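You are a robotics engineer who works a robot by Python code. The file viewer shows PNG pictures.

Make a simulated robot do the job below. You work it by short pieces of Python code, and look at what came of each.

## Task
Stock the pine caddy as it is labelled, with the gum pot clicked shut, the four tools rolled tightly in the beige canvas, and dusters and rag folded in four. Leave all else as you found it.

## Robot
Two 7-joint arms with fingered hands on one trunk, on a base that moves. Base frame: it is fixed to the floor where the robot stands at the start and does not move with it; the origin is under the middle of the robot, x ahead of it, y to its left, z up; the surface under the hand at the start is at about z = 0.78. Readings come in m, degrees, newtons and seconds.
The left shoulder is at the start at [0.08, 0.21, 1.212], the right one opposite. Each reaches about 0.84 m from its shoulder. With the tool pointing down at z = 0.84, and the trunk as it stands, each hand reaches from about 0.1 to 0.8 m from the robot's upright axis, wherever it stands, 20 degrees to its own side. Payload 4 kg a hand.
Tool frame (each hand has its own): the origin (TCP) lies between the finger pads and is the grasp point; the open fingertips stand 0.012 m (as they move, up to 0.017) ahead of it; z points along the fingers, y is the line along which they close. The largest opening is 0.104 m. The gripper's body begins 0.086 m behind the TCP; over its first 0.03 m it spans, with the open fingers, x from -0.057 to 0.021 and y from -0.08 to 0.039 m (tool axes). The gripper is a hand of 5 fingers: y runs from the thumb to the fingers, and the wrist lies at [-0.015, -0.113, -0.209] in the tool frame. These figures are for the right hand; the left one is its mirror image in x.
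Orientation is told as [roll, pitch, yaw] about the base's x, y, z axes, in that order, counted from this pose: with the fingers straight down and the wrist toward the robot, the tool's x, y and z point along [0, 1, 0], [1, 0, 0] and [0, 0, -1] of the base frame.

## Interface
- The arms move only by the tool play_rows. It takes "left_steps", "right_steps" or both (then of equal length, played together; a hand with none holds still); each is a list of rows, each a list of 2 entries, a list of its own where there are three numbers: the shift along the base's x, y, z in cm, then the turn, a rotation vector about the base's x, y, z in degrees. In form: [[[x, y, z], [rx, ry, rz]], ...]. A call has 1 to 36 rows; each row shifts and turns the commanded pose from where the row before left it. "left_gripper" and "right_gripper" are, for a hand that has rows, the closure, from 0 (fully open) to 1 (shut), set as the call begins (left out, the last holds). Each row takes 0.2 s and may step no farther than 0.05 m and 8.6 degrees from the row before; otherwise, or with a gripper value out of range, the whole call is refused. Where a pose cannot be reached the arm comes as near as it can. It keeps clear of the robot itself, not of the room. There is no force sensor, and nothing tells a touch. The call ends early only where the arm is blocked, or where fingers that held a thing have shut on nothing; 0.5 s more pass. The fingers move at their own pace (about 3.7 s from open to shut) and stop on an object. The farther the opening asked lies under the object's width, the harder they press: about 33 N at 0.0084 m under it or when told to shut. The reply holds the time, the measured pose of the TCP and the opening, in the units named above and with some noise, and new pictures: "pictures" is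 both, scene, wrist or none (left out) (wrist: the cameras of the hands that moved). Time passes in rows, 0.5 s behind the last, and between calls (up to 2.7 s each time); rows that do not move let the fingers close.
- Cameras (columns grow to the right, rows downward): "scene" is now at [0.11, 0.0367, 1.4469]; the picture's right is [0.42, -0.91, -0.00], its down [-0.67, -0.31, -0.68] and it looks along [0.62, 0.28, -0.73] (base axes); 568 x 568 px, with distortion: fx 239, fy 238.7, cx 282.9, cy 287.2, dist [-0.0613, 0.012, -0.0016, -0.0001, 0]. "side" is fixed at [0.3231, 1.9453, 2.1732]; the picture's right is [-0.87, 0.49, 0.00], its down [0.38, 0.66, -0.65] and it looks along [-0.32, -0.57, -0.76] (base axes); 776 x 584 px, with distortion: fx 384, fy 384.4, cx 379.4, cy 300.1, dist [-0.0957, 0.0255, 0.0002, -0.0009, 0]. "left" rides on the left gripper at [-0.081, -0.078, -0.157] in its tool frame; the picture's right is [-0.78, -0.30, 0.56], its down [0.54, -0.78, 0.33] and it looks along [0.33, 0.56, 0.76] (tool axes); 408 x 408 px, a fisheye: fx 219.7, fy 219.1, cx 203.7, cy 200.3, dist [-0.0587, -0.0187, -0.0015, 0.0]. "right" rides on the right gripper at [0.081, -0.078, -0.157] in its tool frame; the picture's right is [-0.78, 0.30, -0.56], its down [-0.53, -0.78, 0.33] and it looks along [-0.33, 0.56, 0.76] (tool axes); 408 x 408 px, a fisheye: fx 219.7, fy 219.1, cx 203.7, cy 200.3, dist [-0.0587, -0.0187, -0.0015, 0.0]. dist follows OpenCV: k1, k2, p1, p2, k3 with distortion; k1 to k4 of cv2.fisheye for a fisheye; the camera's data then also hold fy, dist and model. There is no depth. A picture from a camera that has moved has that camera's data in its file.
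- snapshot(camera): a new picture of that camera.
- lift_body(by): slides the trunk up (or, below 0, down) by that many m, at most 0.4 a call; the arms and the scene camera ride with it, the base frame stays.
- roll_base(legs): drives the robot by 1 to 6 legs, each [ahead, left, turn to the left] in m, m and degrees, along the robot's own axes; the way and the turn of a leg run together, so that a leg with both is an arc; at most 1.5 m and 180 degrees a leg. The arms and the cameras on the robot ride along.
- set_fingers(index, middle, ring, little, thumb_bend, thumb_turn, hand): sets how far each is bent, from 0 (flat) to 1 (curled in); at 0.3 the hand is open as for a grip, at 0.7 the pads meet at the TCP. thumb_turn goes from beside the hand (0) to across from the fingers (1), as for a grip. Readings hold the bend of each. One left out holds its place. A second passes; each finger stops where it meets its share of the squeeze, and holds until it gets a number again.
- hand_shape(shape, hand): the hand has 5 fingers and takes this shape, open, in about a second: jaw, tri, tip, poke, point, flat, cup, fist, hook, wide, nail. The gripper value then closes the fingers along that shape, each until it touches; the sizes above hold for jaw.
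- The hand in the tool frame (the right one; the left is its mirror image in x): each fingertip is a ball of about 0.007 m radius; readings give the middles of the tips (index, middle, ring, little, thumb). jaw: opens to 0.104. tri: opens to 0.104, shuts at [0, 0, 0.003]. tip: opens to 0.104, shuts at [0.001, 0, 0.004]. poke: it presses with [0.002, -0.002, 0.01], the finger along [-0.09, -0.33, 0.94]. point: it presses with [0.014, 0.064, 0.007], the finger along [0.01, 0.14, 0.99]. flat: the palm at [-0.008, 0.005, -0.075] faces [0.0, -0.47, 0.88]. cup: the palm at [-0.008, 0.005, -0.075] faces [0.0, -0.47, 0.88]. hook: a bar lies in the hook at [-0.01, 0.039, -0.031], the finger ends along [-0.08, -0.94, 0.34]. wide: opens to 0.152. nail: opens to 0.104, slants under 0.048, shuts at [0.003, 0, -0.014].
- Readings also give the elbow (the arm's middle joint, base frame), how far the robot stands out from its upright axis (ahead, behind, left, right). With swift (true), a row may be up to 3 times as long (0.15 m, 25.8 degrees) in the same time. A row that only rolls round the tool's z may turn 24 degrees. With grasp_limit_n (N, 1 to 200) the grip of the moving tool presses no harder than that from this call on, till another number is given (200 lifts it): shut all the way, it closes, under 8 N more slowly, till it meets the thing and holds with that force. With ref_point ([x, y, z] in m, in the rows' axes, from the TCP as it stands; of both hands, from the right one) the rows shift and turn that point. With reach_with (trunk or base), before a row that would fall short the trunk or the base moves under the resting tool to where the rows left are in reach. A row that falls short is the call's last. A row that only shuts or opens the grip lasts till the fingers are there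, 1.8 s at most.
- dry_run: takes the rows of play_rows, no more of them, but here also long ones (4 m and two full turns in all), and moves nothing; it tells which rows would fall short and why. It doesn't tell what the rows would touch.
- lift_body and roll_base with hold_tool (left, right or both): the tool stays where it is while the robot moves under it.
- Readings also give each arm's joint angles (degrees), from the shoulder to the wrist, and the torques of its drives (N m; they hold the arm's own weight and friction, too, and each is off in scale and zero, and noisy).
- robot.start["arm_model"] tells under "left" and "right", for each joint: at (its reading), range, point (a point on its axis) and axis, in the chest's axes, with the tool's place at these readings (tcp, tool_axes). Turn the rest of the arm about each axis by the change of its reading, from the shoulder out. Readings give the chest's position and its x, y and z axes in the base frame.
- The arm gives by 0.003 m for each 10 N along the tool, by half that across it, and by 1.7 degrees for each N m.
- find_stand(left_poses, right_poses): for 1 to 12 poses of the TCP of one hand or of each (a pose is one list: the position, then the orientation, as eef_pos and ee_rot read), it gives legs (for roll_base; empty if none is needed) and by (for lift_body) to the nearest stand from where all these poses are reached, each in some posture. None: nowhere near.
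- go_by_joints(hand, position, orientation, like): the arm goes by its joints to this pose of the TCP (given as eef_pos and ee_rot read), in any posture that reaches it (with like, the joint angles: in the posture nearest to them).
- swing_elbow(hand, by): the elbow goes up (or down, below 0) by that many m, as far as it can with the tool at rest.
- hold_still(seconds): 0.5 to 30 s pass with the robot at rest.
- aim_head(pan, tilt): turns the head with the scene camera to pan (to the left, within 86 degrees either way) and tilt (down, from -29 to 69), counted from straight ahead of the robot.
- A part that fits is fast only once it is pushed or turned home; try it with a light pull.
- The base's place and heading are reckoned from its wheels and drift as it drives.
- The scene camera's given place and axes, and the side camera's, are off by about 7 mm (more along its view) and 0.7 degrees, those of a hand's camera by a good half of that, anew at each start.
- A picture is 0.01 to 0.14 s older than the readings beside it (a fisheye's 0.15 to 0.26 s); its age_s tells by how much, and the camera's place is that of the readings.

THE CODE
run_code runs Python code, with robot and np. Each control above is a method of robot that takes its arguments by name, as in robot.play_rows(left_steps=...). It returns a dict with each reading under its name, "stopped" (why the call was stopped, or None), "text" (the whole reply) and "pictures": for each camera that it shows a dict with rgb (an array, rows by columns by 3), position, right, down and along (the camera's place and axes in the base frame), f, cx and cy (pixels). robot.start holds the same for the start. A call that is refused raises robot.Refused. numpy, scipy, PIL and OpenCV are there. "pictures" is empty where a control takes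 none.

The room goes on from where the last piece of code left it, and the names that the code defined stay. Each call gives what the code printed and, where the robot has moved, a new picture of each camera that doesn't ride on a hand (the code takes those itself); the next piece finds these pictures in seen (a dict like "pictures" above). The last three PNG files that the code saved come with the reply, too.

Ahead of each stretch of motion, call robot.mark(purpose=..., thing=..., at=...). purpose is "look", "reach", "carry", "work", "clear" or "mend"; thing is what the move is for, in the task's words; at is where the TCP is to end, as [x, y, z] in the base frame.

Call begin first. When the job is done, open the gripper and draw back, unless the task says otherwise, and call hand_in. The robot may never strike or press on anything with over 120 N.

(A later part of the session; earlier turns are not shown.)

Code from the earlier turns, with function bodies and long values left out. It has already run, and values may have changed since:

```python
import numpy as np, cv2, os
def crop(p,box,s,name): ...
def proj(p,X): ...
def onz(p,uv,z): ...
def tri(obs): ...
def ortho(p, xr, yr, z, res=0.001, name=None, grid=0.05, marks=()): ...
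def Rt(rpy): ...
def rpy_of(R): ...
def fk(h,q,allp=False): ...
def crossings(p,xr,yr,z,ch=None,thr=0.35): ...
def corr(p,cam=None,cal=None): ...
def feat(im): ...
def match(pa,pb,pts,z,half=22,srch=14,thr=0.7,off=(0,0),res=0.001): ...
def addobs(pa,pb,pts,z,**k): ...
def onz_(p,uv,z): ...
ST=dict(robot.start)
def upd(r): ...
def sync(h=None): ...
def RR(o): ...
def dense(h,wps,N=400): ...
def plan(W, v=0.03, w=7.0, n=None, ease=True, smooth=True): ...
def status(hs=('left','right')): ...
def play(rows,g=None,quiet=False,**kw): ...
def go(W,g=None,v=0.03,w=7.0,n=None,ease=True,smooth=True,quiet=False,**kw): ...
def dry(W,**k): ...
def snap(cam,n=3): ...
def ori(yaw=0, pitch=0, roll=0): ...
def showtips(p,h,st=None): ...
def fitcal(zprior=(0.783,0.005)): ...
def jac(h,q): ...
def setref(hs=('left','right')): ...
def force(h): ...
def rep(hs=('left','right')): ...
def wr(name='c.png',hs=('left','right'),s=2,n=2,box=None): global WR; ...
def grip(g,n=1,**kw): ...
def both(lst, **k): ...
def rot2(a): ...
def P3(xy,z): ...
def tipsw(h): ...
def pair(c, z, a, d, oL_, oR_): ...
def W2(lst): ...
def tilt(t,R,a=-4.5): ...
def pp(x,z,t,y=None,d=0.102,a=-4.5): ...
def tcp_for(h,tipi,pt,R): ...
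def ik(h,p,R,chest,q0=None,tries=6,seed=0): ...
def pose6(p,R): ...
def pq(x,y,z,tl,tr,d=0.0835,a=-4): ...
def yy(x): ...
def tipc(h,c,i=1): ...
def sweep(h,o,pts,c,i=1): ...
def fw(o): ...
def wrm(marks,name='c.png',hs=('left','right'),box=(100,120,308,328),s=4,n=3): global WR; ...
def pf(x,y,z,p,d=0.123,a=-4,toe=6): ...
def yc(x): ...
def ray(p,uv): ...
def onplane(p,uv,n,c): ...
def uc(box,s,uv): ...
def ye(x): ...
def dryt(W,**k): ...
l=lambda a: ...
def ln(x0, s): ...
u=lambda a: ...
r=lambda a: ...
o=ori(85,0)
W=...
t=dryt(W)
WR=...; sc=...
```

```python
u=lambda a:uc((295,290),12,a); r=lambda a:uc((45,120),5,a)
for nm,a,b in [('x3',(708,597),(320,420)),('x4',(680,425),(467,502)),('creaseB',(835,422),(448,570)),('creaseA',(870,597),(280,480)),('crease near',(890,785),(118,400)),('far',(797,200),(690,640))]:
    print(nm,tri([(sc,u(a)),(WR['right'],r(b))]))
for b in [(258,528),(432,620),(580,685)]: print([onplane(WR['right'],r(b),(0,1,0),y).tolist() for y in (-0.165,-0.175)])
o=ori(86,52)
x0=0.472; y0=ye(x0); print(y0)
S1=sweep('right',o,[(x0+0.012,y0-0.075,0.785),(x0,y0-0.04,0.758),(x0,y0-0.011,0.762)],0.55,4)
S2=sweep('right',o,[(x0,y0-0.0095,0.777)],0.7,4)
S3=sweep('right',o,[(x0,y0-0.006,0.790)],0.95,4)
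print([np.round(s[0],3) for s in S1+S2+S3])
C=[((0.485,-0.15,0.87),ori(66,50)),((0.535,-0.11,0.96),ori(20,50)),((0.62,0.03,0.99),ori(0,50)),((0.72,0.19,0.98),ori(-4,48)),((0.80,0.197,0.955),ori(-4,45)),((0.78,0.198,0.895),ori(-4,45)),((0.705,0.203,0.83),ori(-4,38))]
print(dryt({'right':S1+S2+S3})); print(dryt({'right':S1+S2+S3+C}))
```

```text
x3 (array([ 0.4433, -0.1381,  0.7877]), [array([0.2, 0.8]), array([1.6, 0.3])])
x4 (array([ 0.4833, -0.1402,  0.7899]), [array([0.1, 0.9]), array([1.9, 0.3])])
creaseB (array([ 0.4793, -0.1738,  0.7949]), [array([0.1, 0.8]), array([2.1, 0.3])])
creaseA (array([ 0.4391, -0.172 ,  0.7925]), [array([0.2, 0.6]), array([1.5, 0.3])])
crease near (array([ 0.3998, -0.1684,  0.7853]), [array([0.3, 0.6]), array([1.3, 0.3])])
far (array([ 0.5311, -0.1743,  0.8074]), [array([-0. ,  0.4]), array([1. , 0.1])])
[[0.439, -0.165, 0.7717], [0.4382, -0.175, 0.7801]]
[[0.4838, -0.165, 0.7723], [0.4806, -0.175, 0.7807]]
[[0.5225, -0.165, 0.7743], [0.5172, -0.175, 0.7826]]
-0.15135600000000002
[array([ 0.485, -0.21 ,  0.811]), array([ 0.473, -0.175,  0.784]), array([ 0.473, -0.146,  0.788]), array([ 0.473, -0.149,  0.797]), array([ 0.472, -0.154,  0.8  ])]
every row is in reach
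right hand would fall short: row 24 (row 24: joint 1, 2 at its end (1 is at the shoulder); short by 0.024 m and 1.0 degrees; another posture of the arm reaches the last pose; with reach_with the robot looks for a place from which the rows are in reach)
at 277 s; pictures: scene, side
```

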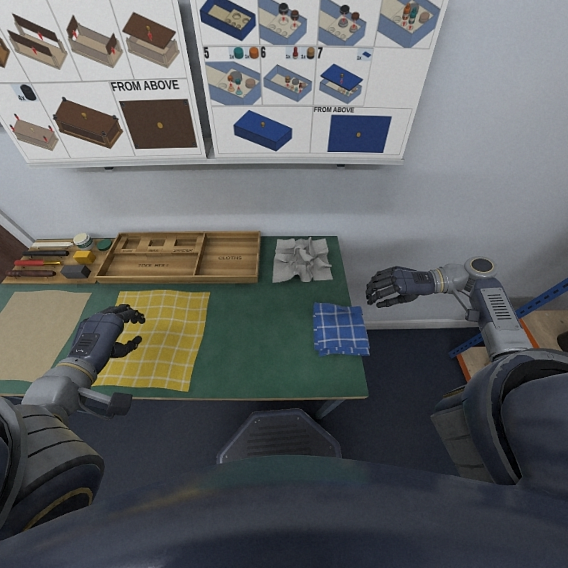

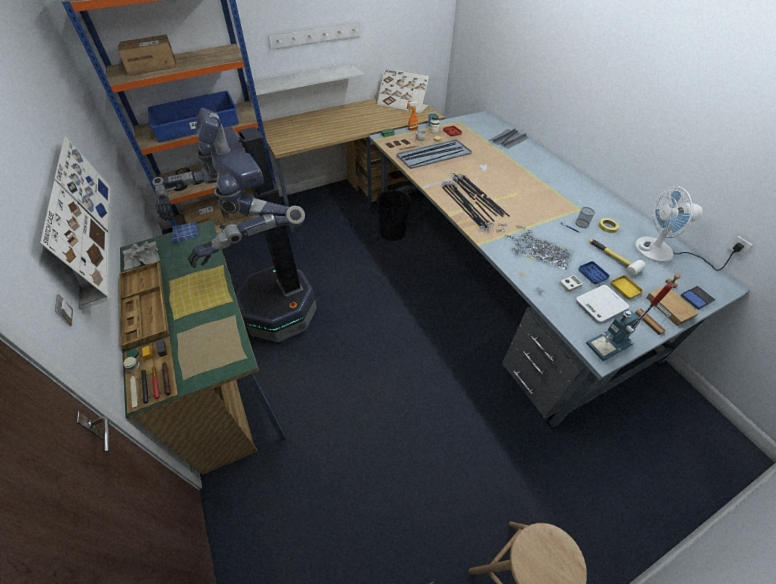

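```python
def soft(W,**k):
    # a closing scoop may end in its last row with 'held thing left'; carry on from the measured pose
    try: go(W,**k)
    except RuntimeError: pass
robot.mark(purpose='reach',thing='blue duster',at=[0.472,-0.154,0.80])
go({'right':S1},g={'right':0.55},v=0.018,quiet=True)
soft({'right':S2+S3},g={'right':1.0},n=8,ease=False)
wrm([tipsw('right')[4]],hs=('right',),box=(90,150,270,310),s=6)
sc=snap('scene',3); crop(sc,(300,285,420,375),9,'a.png')
```

```text
right pos [0.4733, -0.1538, 0.7998] rot [-0.2, -52.0, 85.9] gap 0.0097 err mm [ 1.  -0.3 -0. ] q [87.8, 36.5, -82.1, 66.4, 123.1, -102.8, -105.1] tq [-0.13, 7.63, 2.78, 4.2, 1.18, -0.37, -0.04]
at 281 s; pictures: scene, side, c.png, a.png
```

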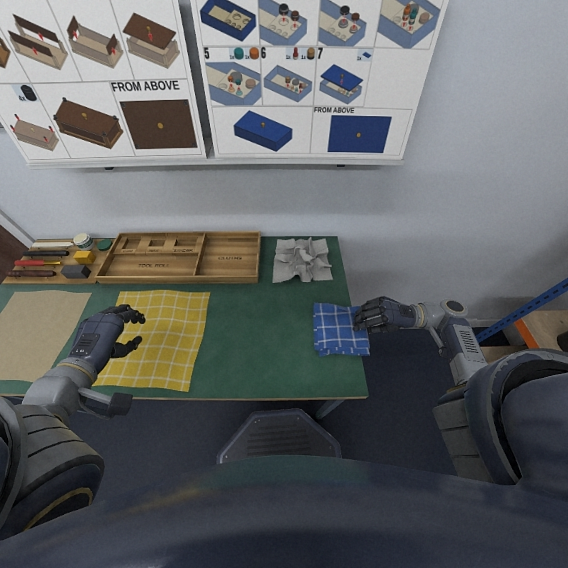

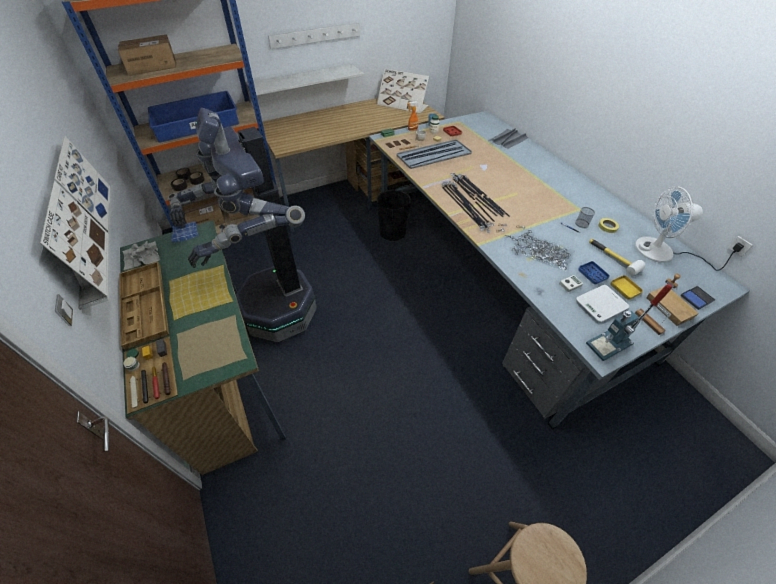

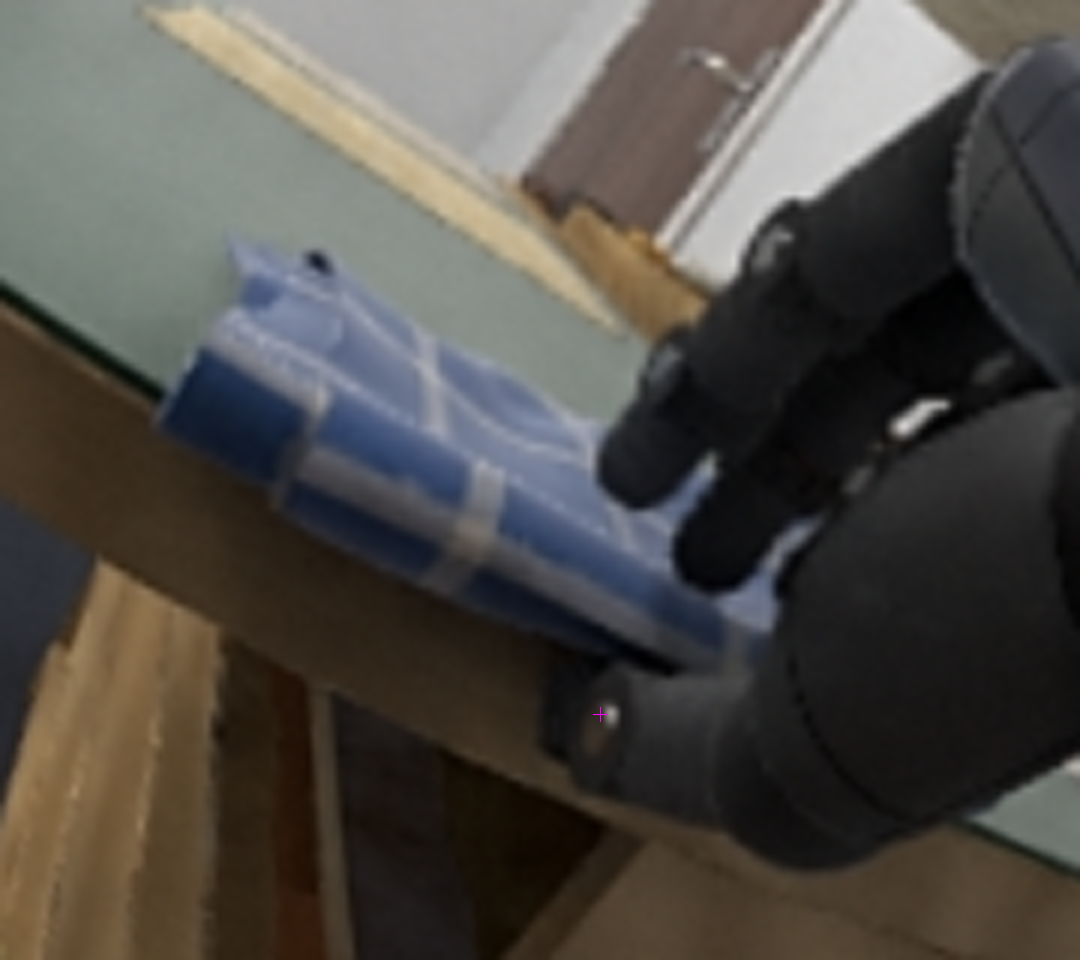

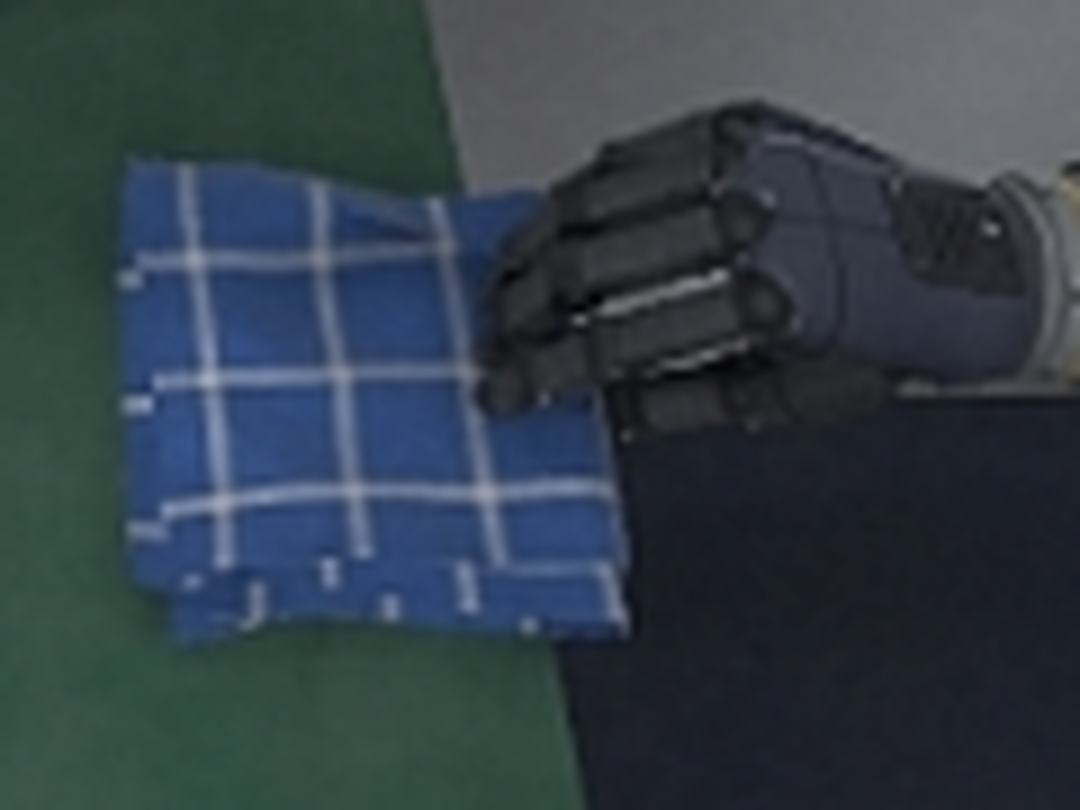

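```python
r_=robot.snapshot(camera='right'); print({k:r_[k] for k in r_ if k.startswith('right_f') or k=='right_bend'})
print(ST['right_fingertips'],ST['right_bend']); print(np.round(tipsw('right'),4))
```

```text
{}
[[0.0059, 0.0058, 0.0035], [-0.011, 0.0005, 0.0045], [-0.0281, 0.0, 0.0008], [-0.0426, 0.0008, -0.0108], [-0.0004, -0.0307, 0.0022]] [0.7, 0.71, 0.72, 0.72, 0.55, 1.0]
[[ 0.4679 -0.1471  0.8022]
 [ 0.4846 -0.1508  0.7974]
 [ 0.5014 -0.1553  0.7994]
 [ 0.5152 -0.165   0.8072]
 [ 0.4725 -0.171   0.7743]]
at 281 s; pictures: none, as the robot has not moved
```

```python
wrm([],hs=('right',),box=(90,150,270,310),s=6)
print(r_.keys()); print(r_['text'][:300])
```

```text
dict_keys(['stopped', 'text', 'taken', 'pictures'])
taken
at 281 s; pictures: c.png
```

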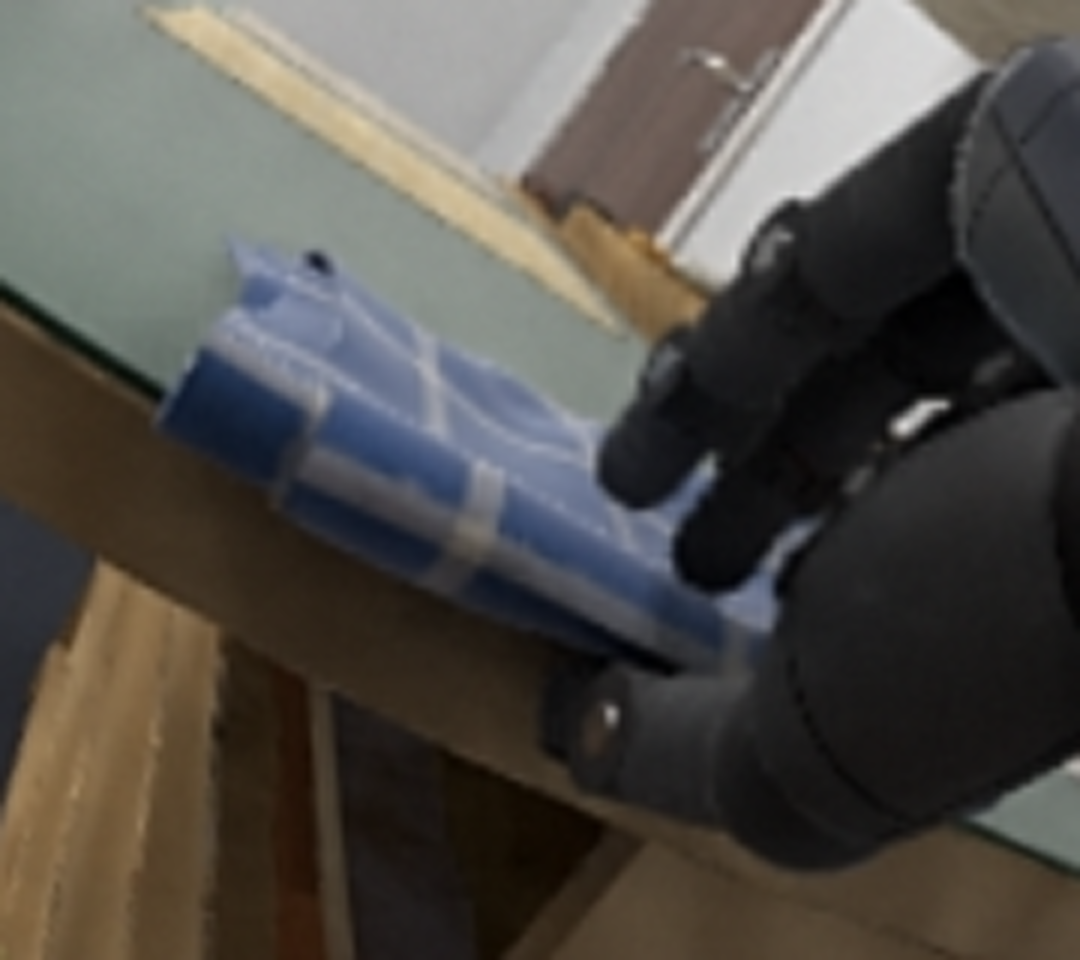

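```python
grip({'right':1.0}); status(['right']); print(ST['right_fingertips'],ST['right_bend'])
wrm([],hs=('right',),box=(90,150,270,310),s=6)
```

```text
right pos [0.4733, -0.1536, 0.7999] rot [-0.3, -52.0, 86.0] gap 0.0 err mm [ 1.  -0.1  0.1] q [87.8, 36.5, -82.1, 66.4, 123.1, -102.8, -105.1] tq [-0.1, 7.47, 2.85, 3.86, 1.09, -0.41, -0.05]
[[0.0056, -0.0013, 0.0039], [-0.0104, 0.0, 0.004], [-0.0286, -0.0017, -0.0003], [-0.0426, 0.0008, -0.0108], [0.0002, -0.0159, 0.0021]] [0.72, 0.72, 0.72, 0.72, 0.62, 1.0]
at 282 s; pictures: scene, side, c.png
```

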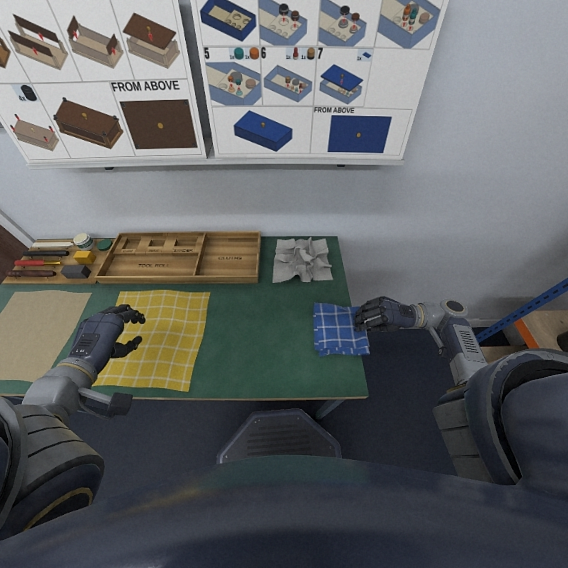

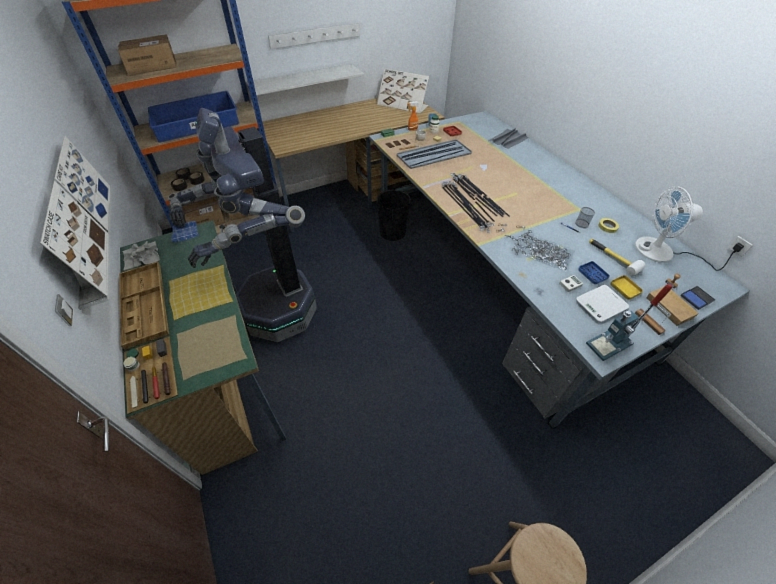

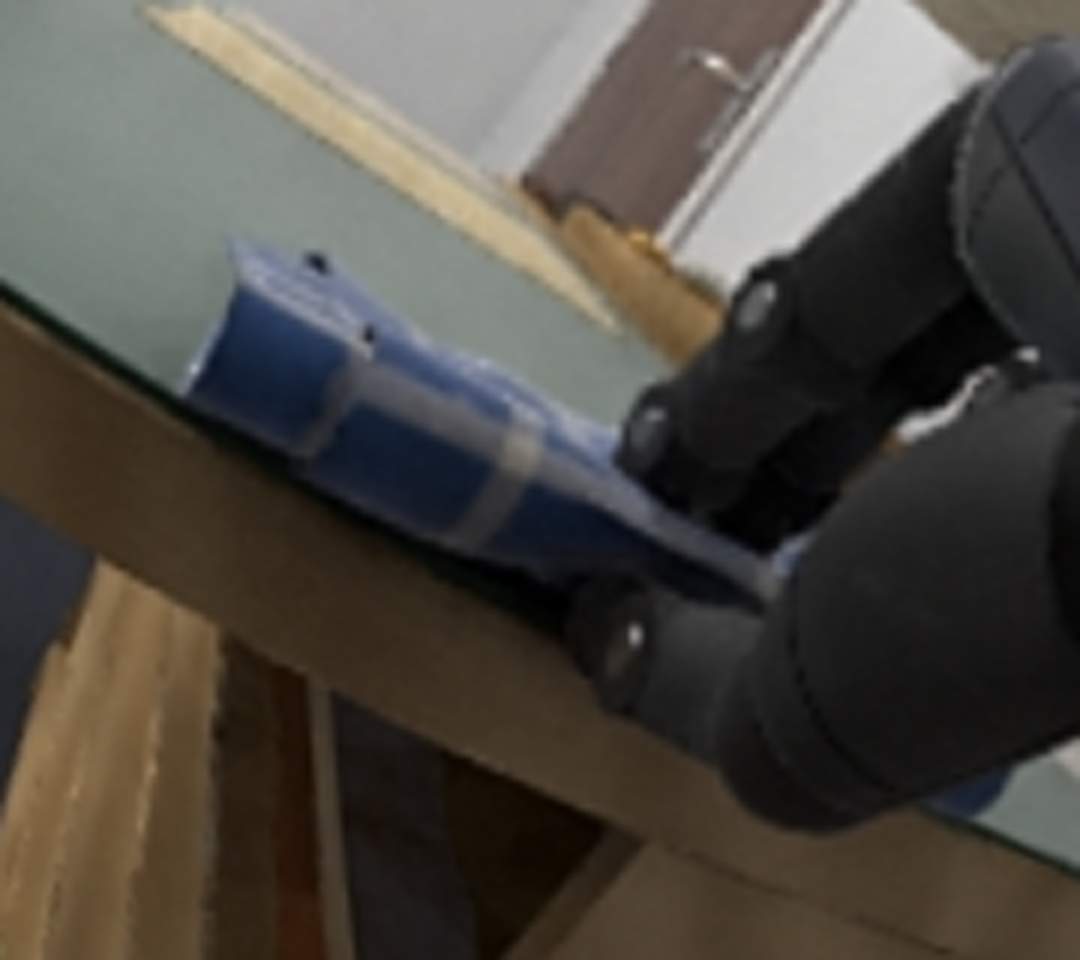

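```python
LB=[((0.803,0.197,0.915),ori(-4,42)),((0.768,0.20,0.872),ori(-4,38)),((0.733,0.203,0.84),ori(-4,33)),((0.714,0.204,0.822),ori(-4,28))]
for nm,C in {'a':[((0.485,-0.15,0.87),ori(66,50)),((0.535,-0.11,0.96),ori(20,50)),((0.62,0.03,0.99),ori(0,50)),((0.72,0.19,0.98),ori(-4,48)),((0.795,0.197,0.96),ori(-4,45))],
  'b':[((0.48,-0.13,0.88),ori(76,48)),((0.53,-0.05,0.97),ori(50,42)),((0.63,0.08,0.99),ori(20,42)),((0.73,0.19,0.98),ori(-4,42)),((0.795,0.197,0.96),ori(-4,42))],
  'c':[((0.48,-0.13,0.88),ori(76,42)),((0.53,-0.05,0.97),ori(55,30)),((0.63,0.08,0.99),ori(25,30)),((0.73,0.19,0.975),ori(-4,35)),((0.795,0.197,0.955),ori(-4,40))]}.items():
    print(nm,dryt({'right':C+LB})[:250])
```

```text
a right hand would fall short: row 20, 21 (row 20: joint 1, 2 at its end (1 is at the shoulder); short by 0.028 m and 2.0 degrees; another posture of the arm reaches the last pose; with reach_with the robot looks for a place from which the rows are in 
b every row is in reach
c every row is in reach
at 282 s; pictures: scene, side
```

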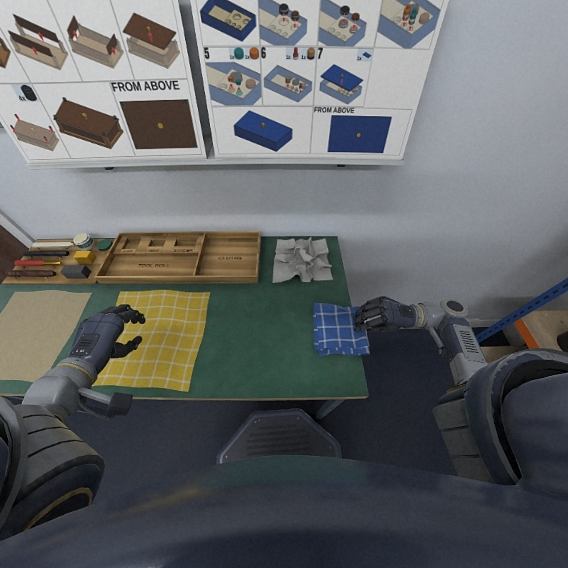

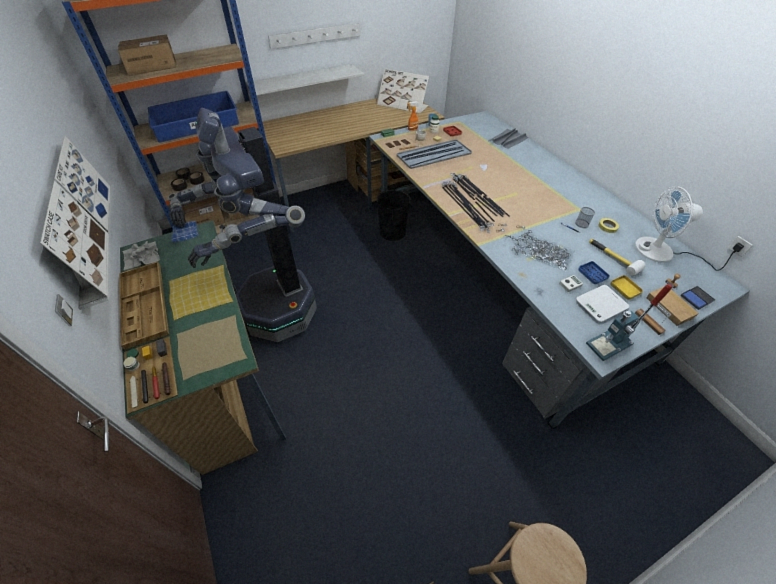

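```python
CB=[((0.48,-0.13,0.88),ori(76,48)),((0.53,-0.05,0.97),ori(50,42)),((0.63,0.08,0.99),ori(20,42)),((0.73,0.19,0.98),ori(-4,42)),((0.795,0.197,0.96),ori(-4,42))]
robot.mark(purpose='carry',thing='blue duster',at=[0.714,0.204,0.822])
go({'right':CB},g={'right':1.0},v=0.032,w=6)
WR={h:snap(h,3) for h in ('left','right')}
crop(WR['left'],(210,60,340,190),8,'a.png'); crop(WR['right'],(40,190,270,408),5,'b.png')
sd=snap('side',6); crop(sd,(110,230,180,310),13,'c.png')
```

```text
right pos [0.796, 0.1964, 0.9596] rot [0.1, -41.8, -3.9] gap 0.0 err mm [ 1.  -0.6 -0.4] q [-18.9, 58.2, -49.8, 57.5, -32.0, -67.2, 73.9] tq [-0.14, 15.18, 2.04, 4.84, -1.15, 0.32, -0.08]
at 289 s; pictures: scene, side, a.png, b.png, c.png
```

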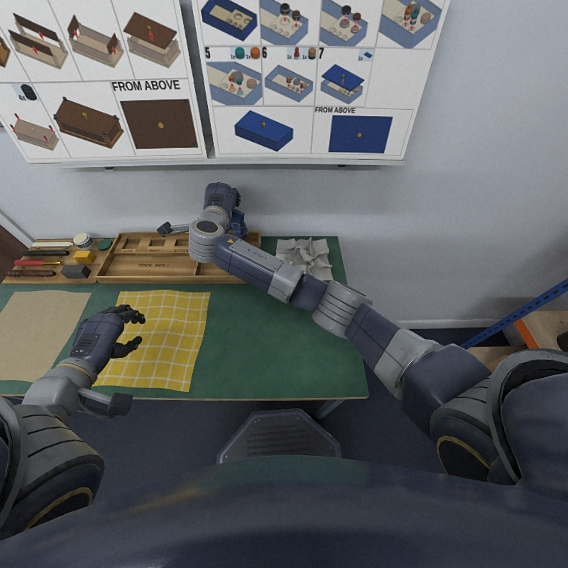

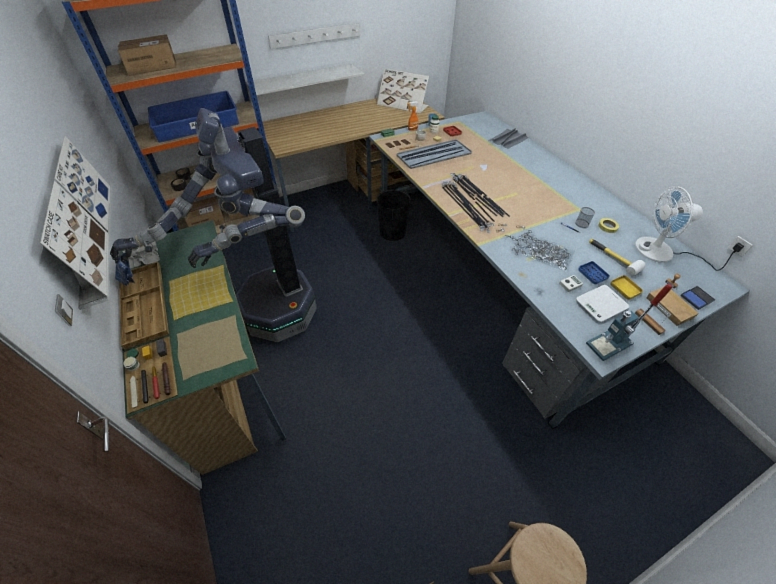

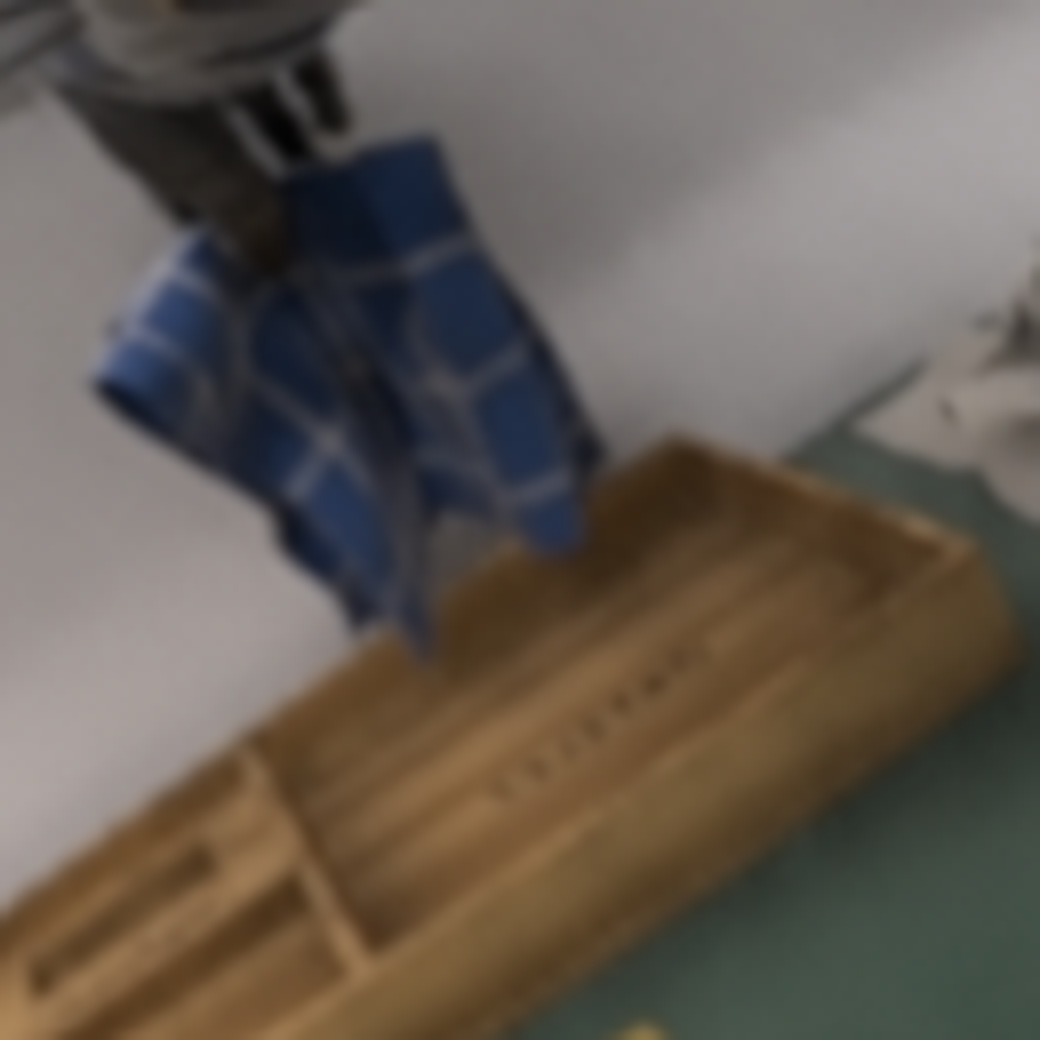

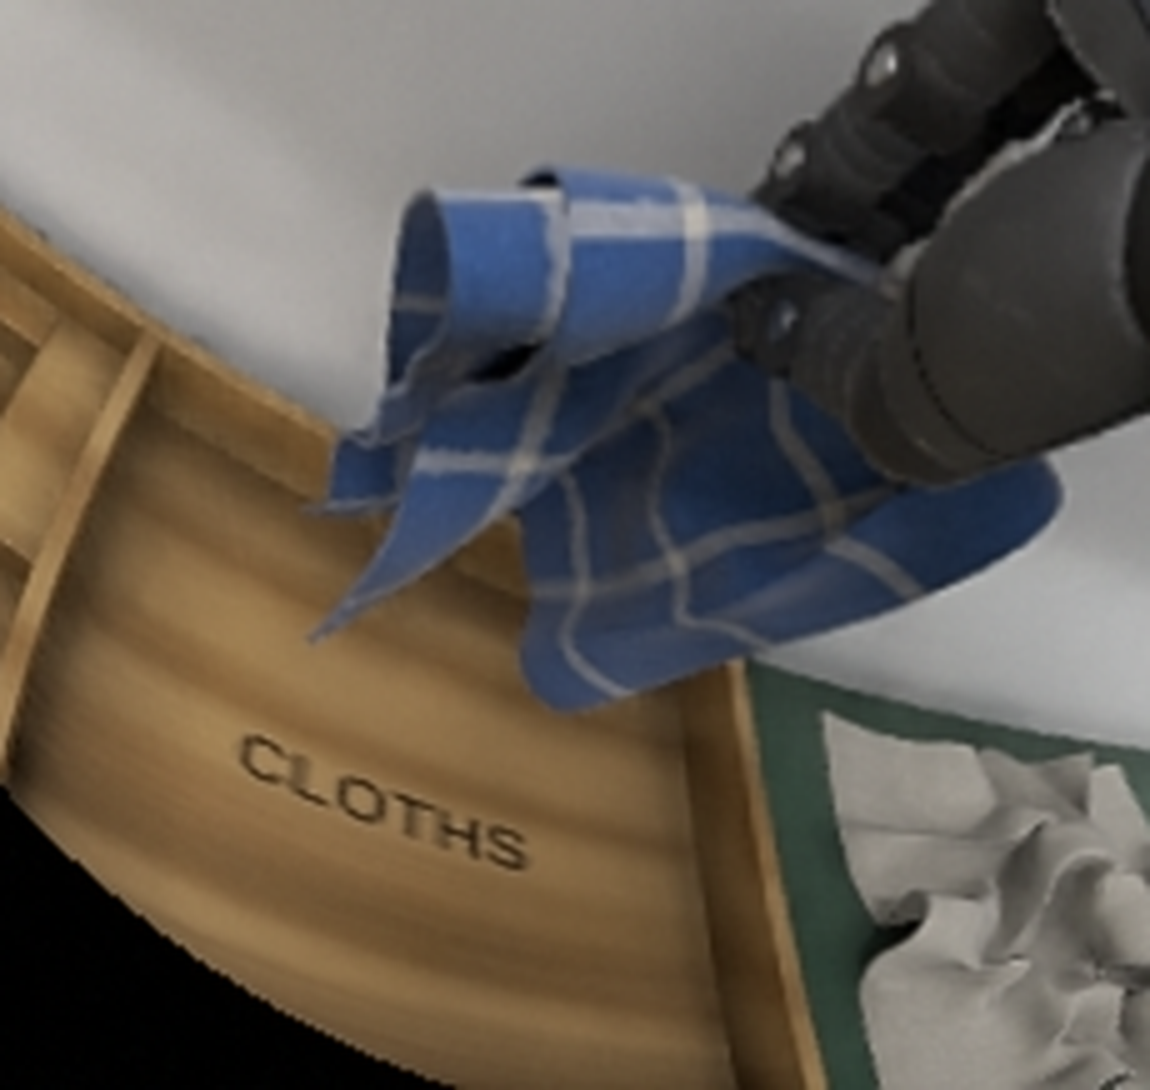

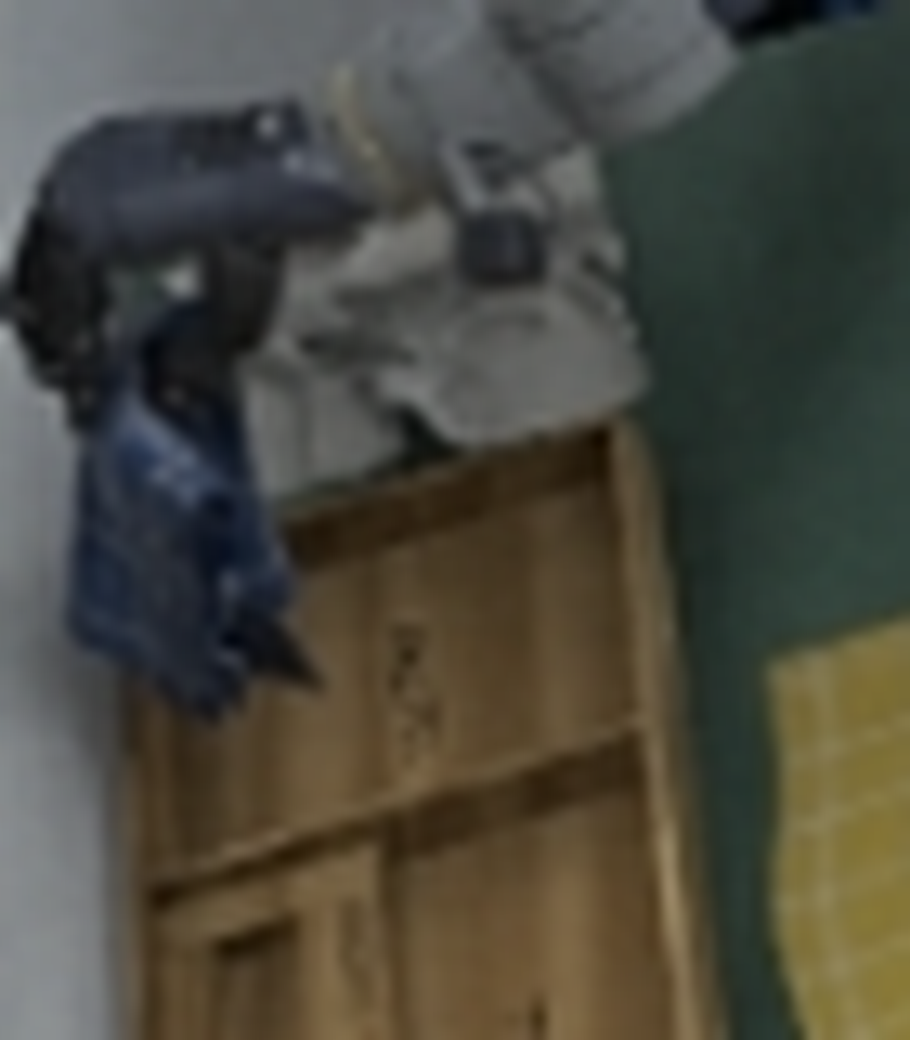

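```python
l=lambda a:uc((210,60),8,a); r=lambda a:uc((40,190),5,a)
for nm,a,b in [('LB',(430,662),(312,640)),('LB2',(355,628),(308,513)),('RB',(558,557),(565,712)),('mid',(432,515),(515,517)),('LT',(95,380),(440,200)),('RT',(435,135),(1058,490)),('caddy far right',(675,437),(742,662)),('divider far',(250,752),(152,340))]:
    print(nm,tri([(WR['left'],l(a)),(WR['right'],r(b))]))
```

```text
LB (array([0.772 , 0.2335, 0.8266]), [array([-0.4,  0.5]), array([1.4, 0.4])])
LB2 (array([0.797 , 0.2427, 0.8402]), [array([-0.3,  0.3]), array([0.9, 0.3])])
RB (array([0.7723, 0.1782, 0.8312]), [array([ 0.6, -1.3]), array([-3. , -0.2])])
mid (array([0.8139, 0.1973, 0.8502]), [array([ 0.2, -0.4]), array([-1.1, -0.1])])
LT (array([0.7659, 0.2609, 0.9491]), [array([-0.2,  0.2]), array([0.9, 0.3])])
RT (array([0.7614, 0.1402, 0.9521]), [array([0., 0.]), array([ 0.1, -0. ])])
caddy far right (array([0.8122, 0.1128, 0.8253]), [array([ 0.1, -0.4]), array([-0.8,  0.1])])
divider far (array([0.8553, 0.2902, 0.8088]), [array([-0.2,  0.2]), array([0.5, 0.3])])
at 289 s; pictures: none, as the robot has not moved
```

```python
LF=[((0.735,0.201,0.955),ori(-4,28)),((0.703,0.203,0.925),ori(-4,15)),((0.728,0.202,0.895),ori(-4,8)),((0.768,0.199,0.858),ori(-4,2)),((0.798,0.197,0.82),ori(-4,-3))]
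t=dryt({'right':LF}); print(t)
if t.startswith('every'):
    robot.mark(purpose='carry',thing='blue duster',at=[0.798,0.197,0.82])
    go({'right':LF},v=0.018,w=5)
    WR={h:snap(h,3) for h in ('left','right')}
    crop(WR['left'],(210,60,340,190),8,'a.png'); crop(WR['right'],(20,150,278,408),4,'b.png')
    sd=snap('side',6); crop(sd,(110,230,180,310),13,'c.png')
```

```text
every row is in reach
right pos [0.7985, 0.1957, 0.8203] rot [0.0, 2.7, -4.1] gap 0.0 err mm [ 0.5 -1.3  0.3] q [-31.8, 78.9, -29.8, 2.2, 4.8, -54.8, 47.2] tq [-0.07, 18.48, -0.17, 5.56, -0.37, 0.37, -0.11]
at 293 s; pictures: scene, side, a.png, b.png, c.png
```

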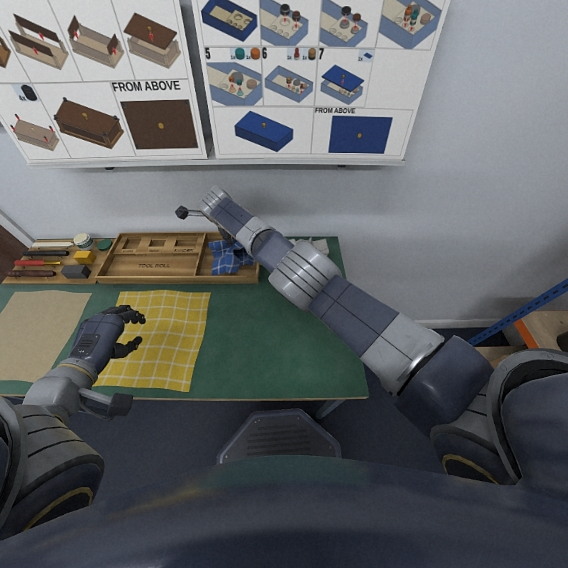

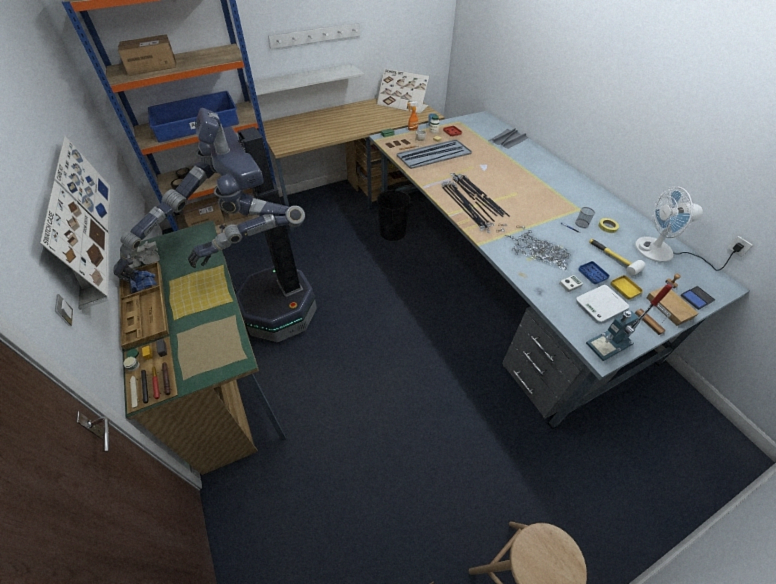

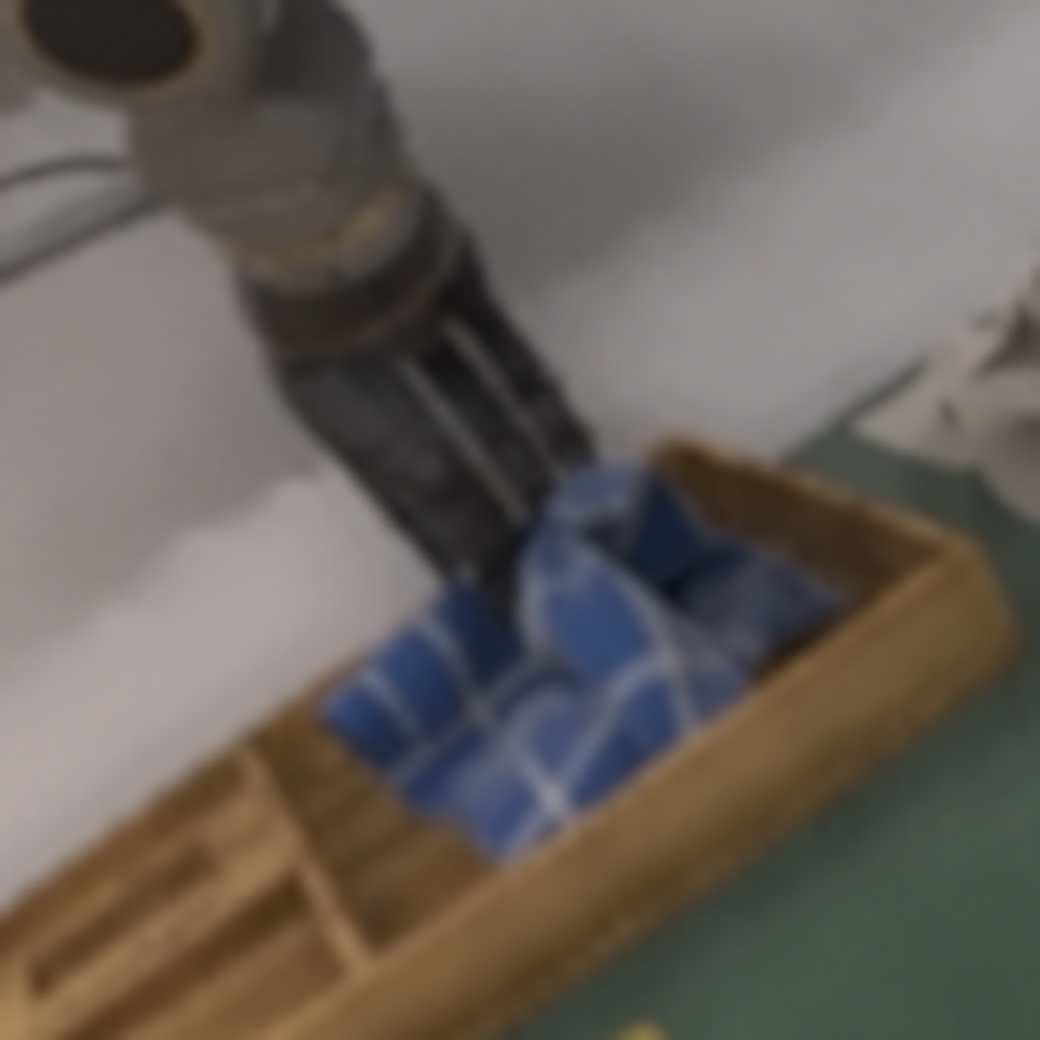

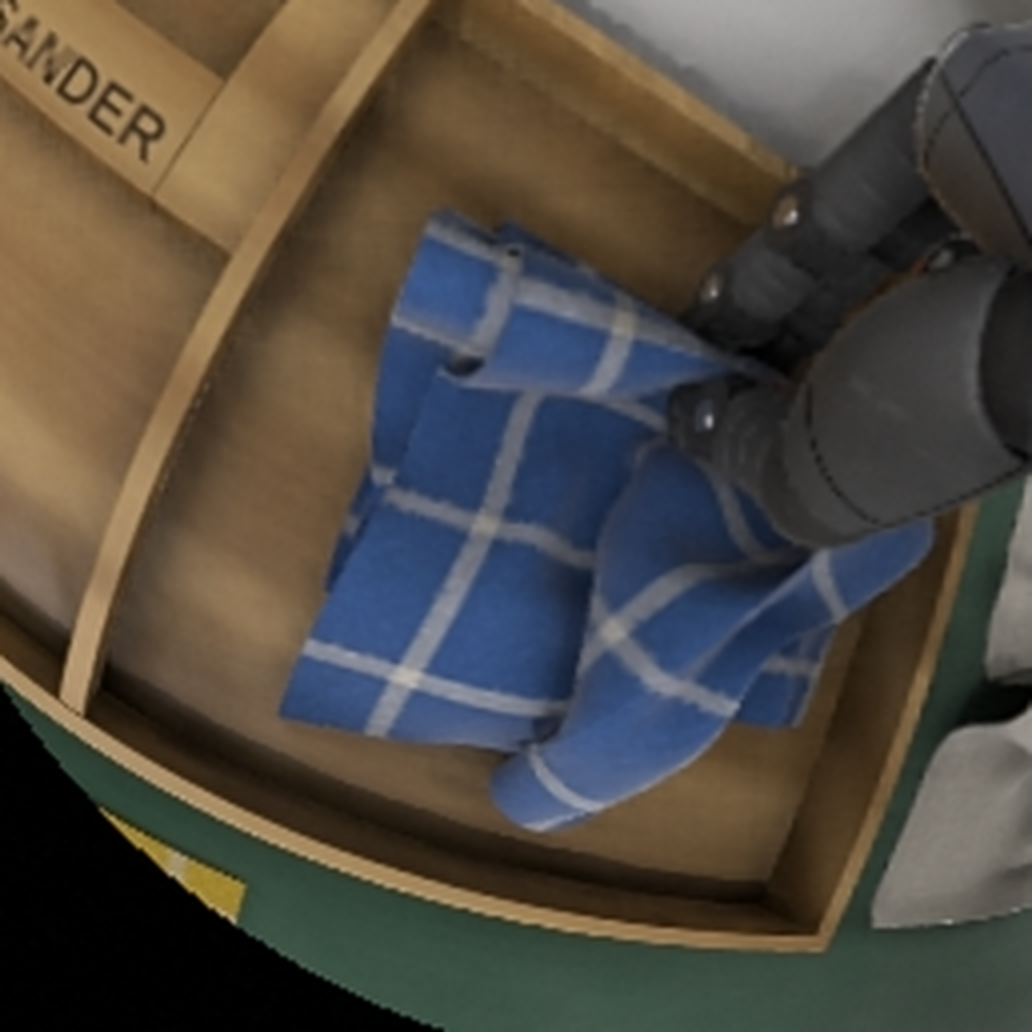

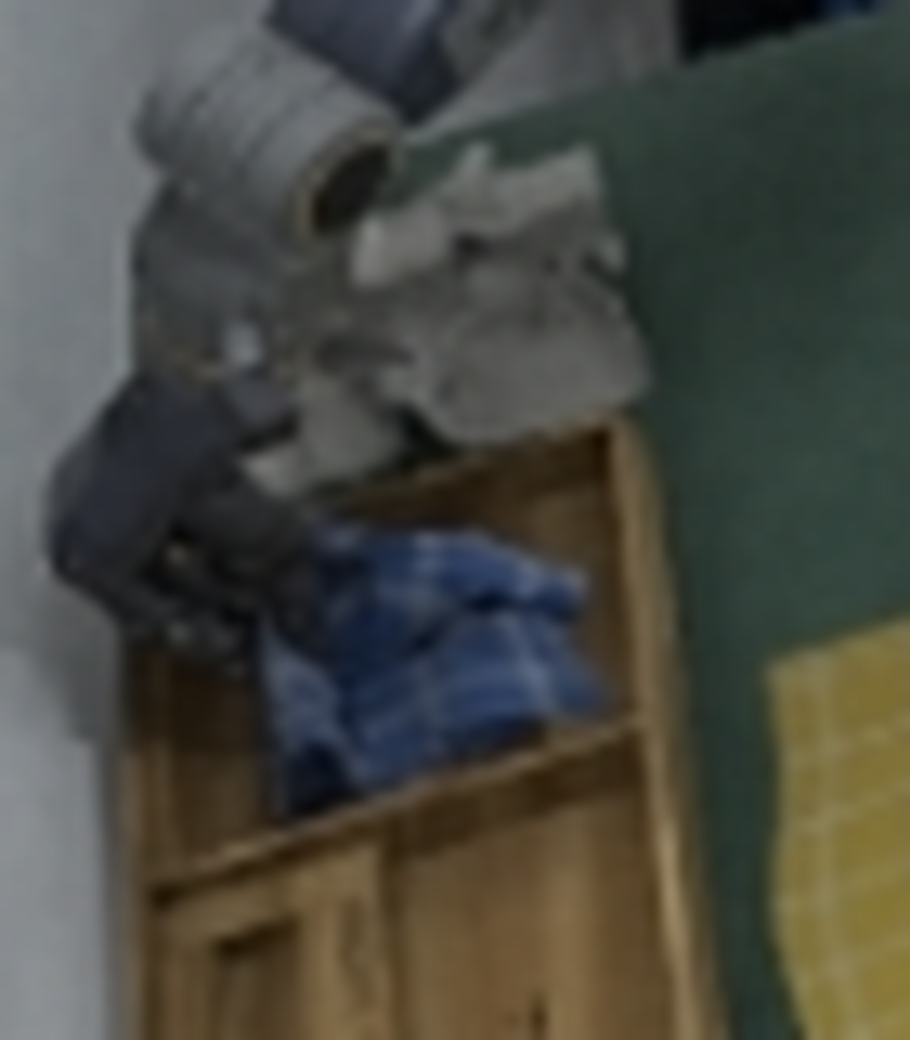

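```python
W={'right':[((0.812,0.196,0.822),ori(-4,12)),((0.818,0.196,0.835),ori(-4,20)),((0.785,0.22,0.875),ori(-4,18))]}
t=dryt(W); print(t)
if t.startswith('every'):
    robot.mark(purpose='clear',thing='blue duster',at=[0.785,0.22,0.875])
    grip({'right':0.78})
    go(W,v=0.012,w=5)
    WR={h:snap(h,3) for h in ('left','right')}
    crop(WR['left'],(210,60,340,190),8,'a.png'); crop(WR['right'],(20,150,278,408),4,'b.png')
    ortho(WR['right'],(0.64,0.88),(0.08,0.32),0.80,res=0.00025,name='c.png',grid=0.02)
```

```text
every row is in reach
right pos [0.7865, 0.2196, 0.8746] rot [0.0, -18.0, -4.1] gap 0.0234 err mm [ 1.5 -0.4 -0.4] q [-26.0, 64.3, -42.8, 39.6, -10.3, -66.2, 65.1] tq [-0.19, 17.55, 1.37, 4.48, -0.87, 0.32, -0.11]
at 297 s; pictures: scene, side, a.png, b.png, c.png
```

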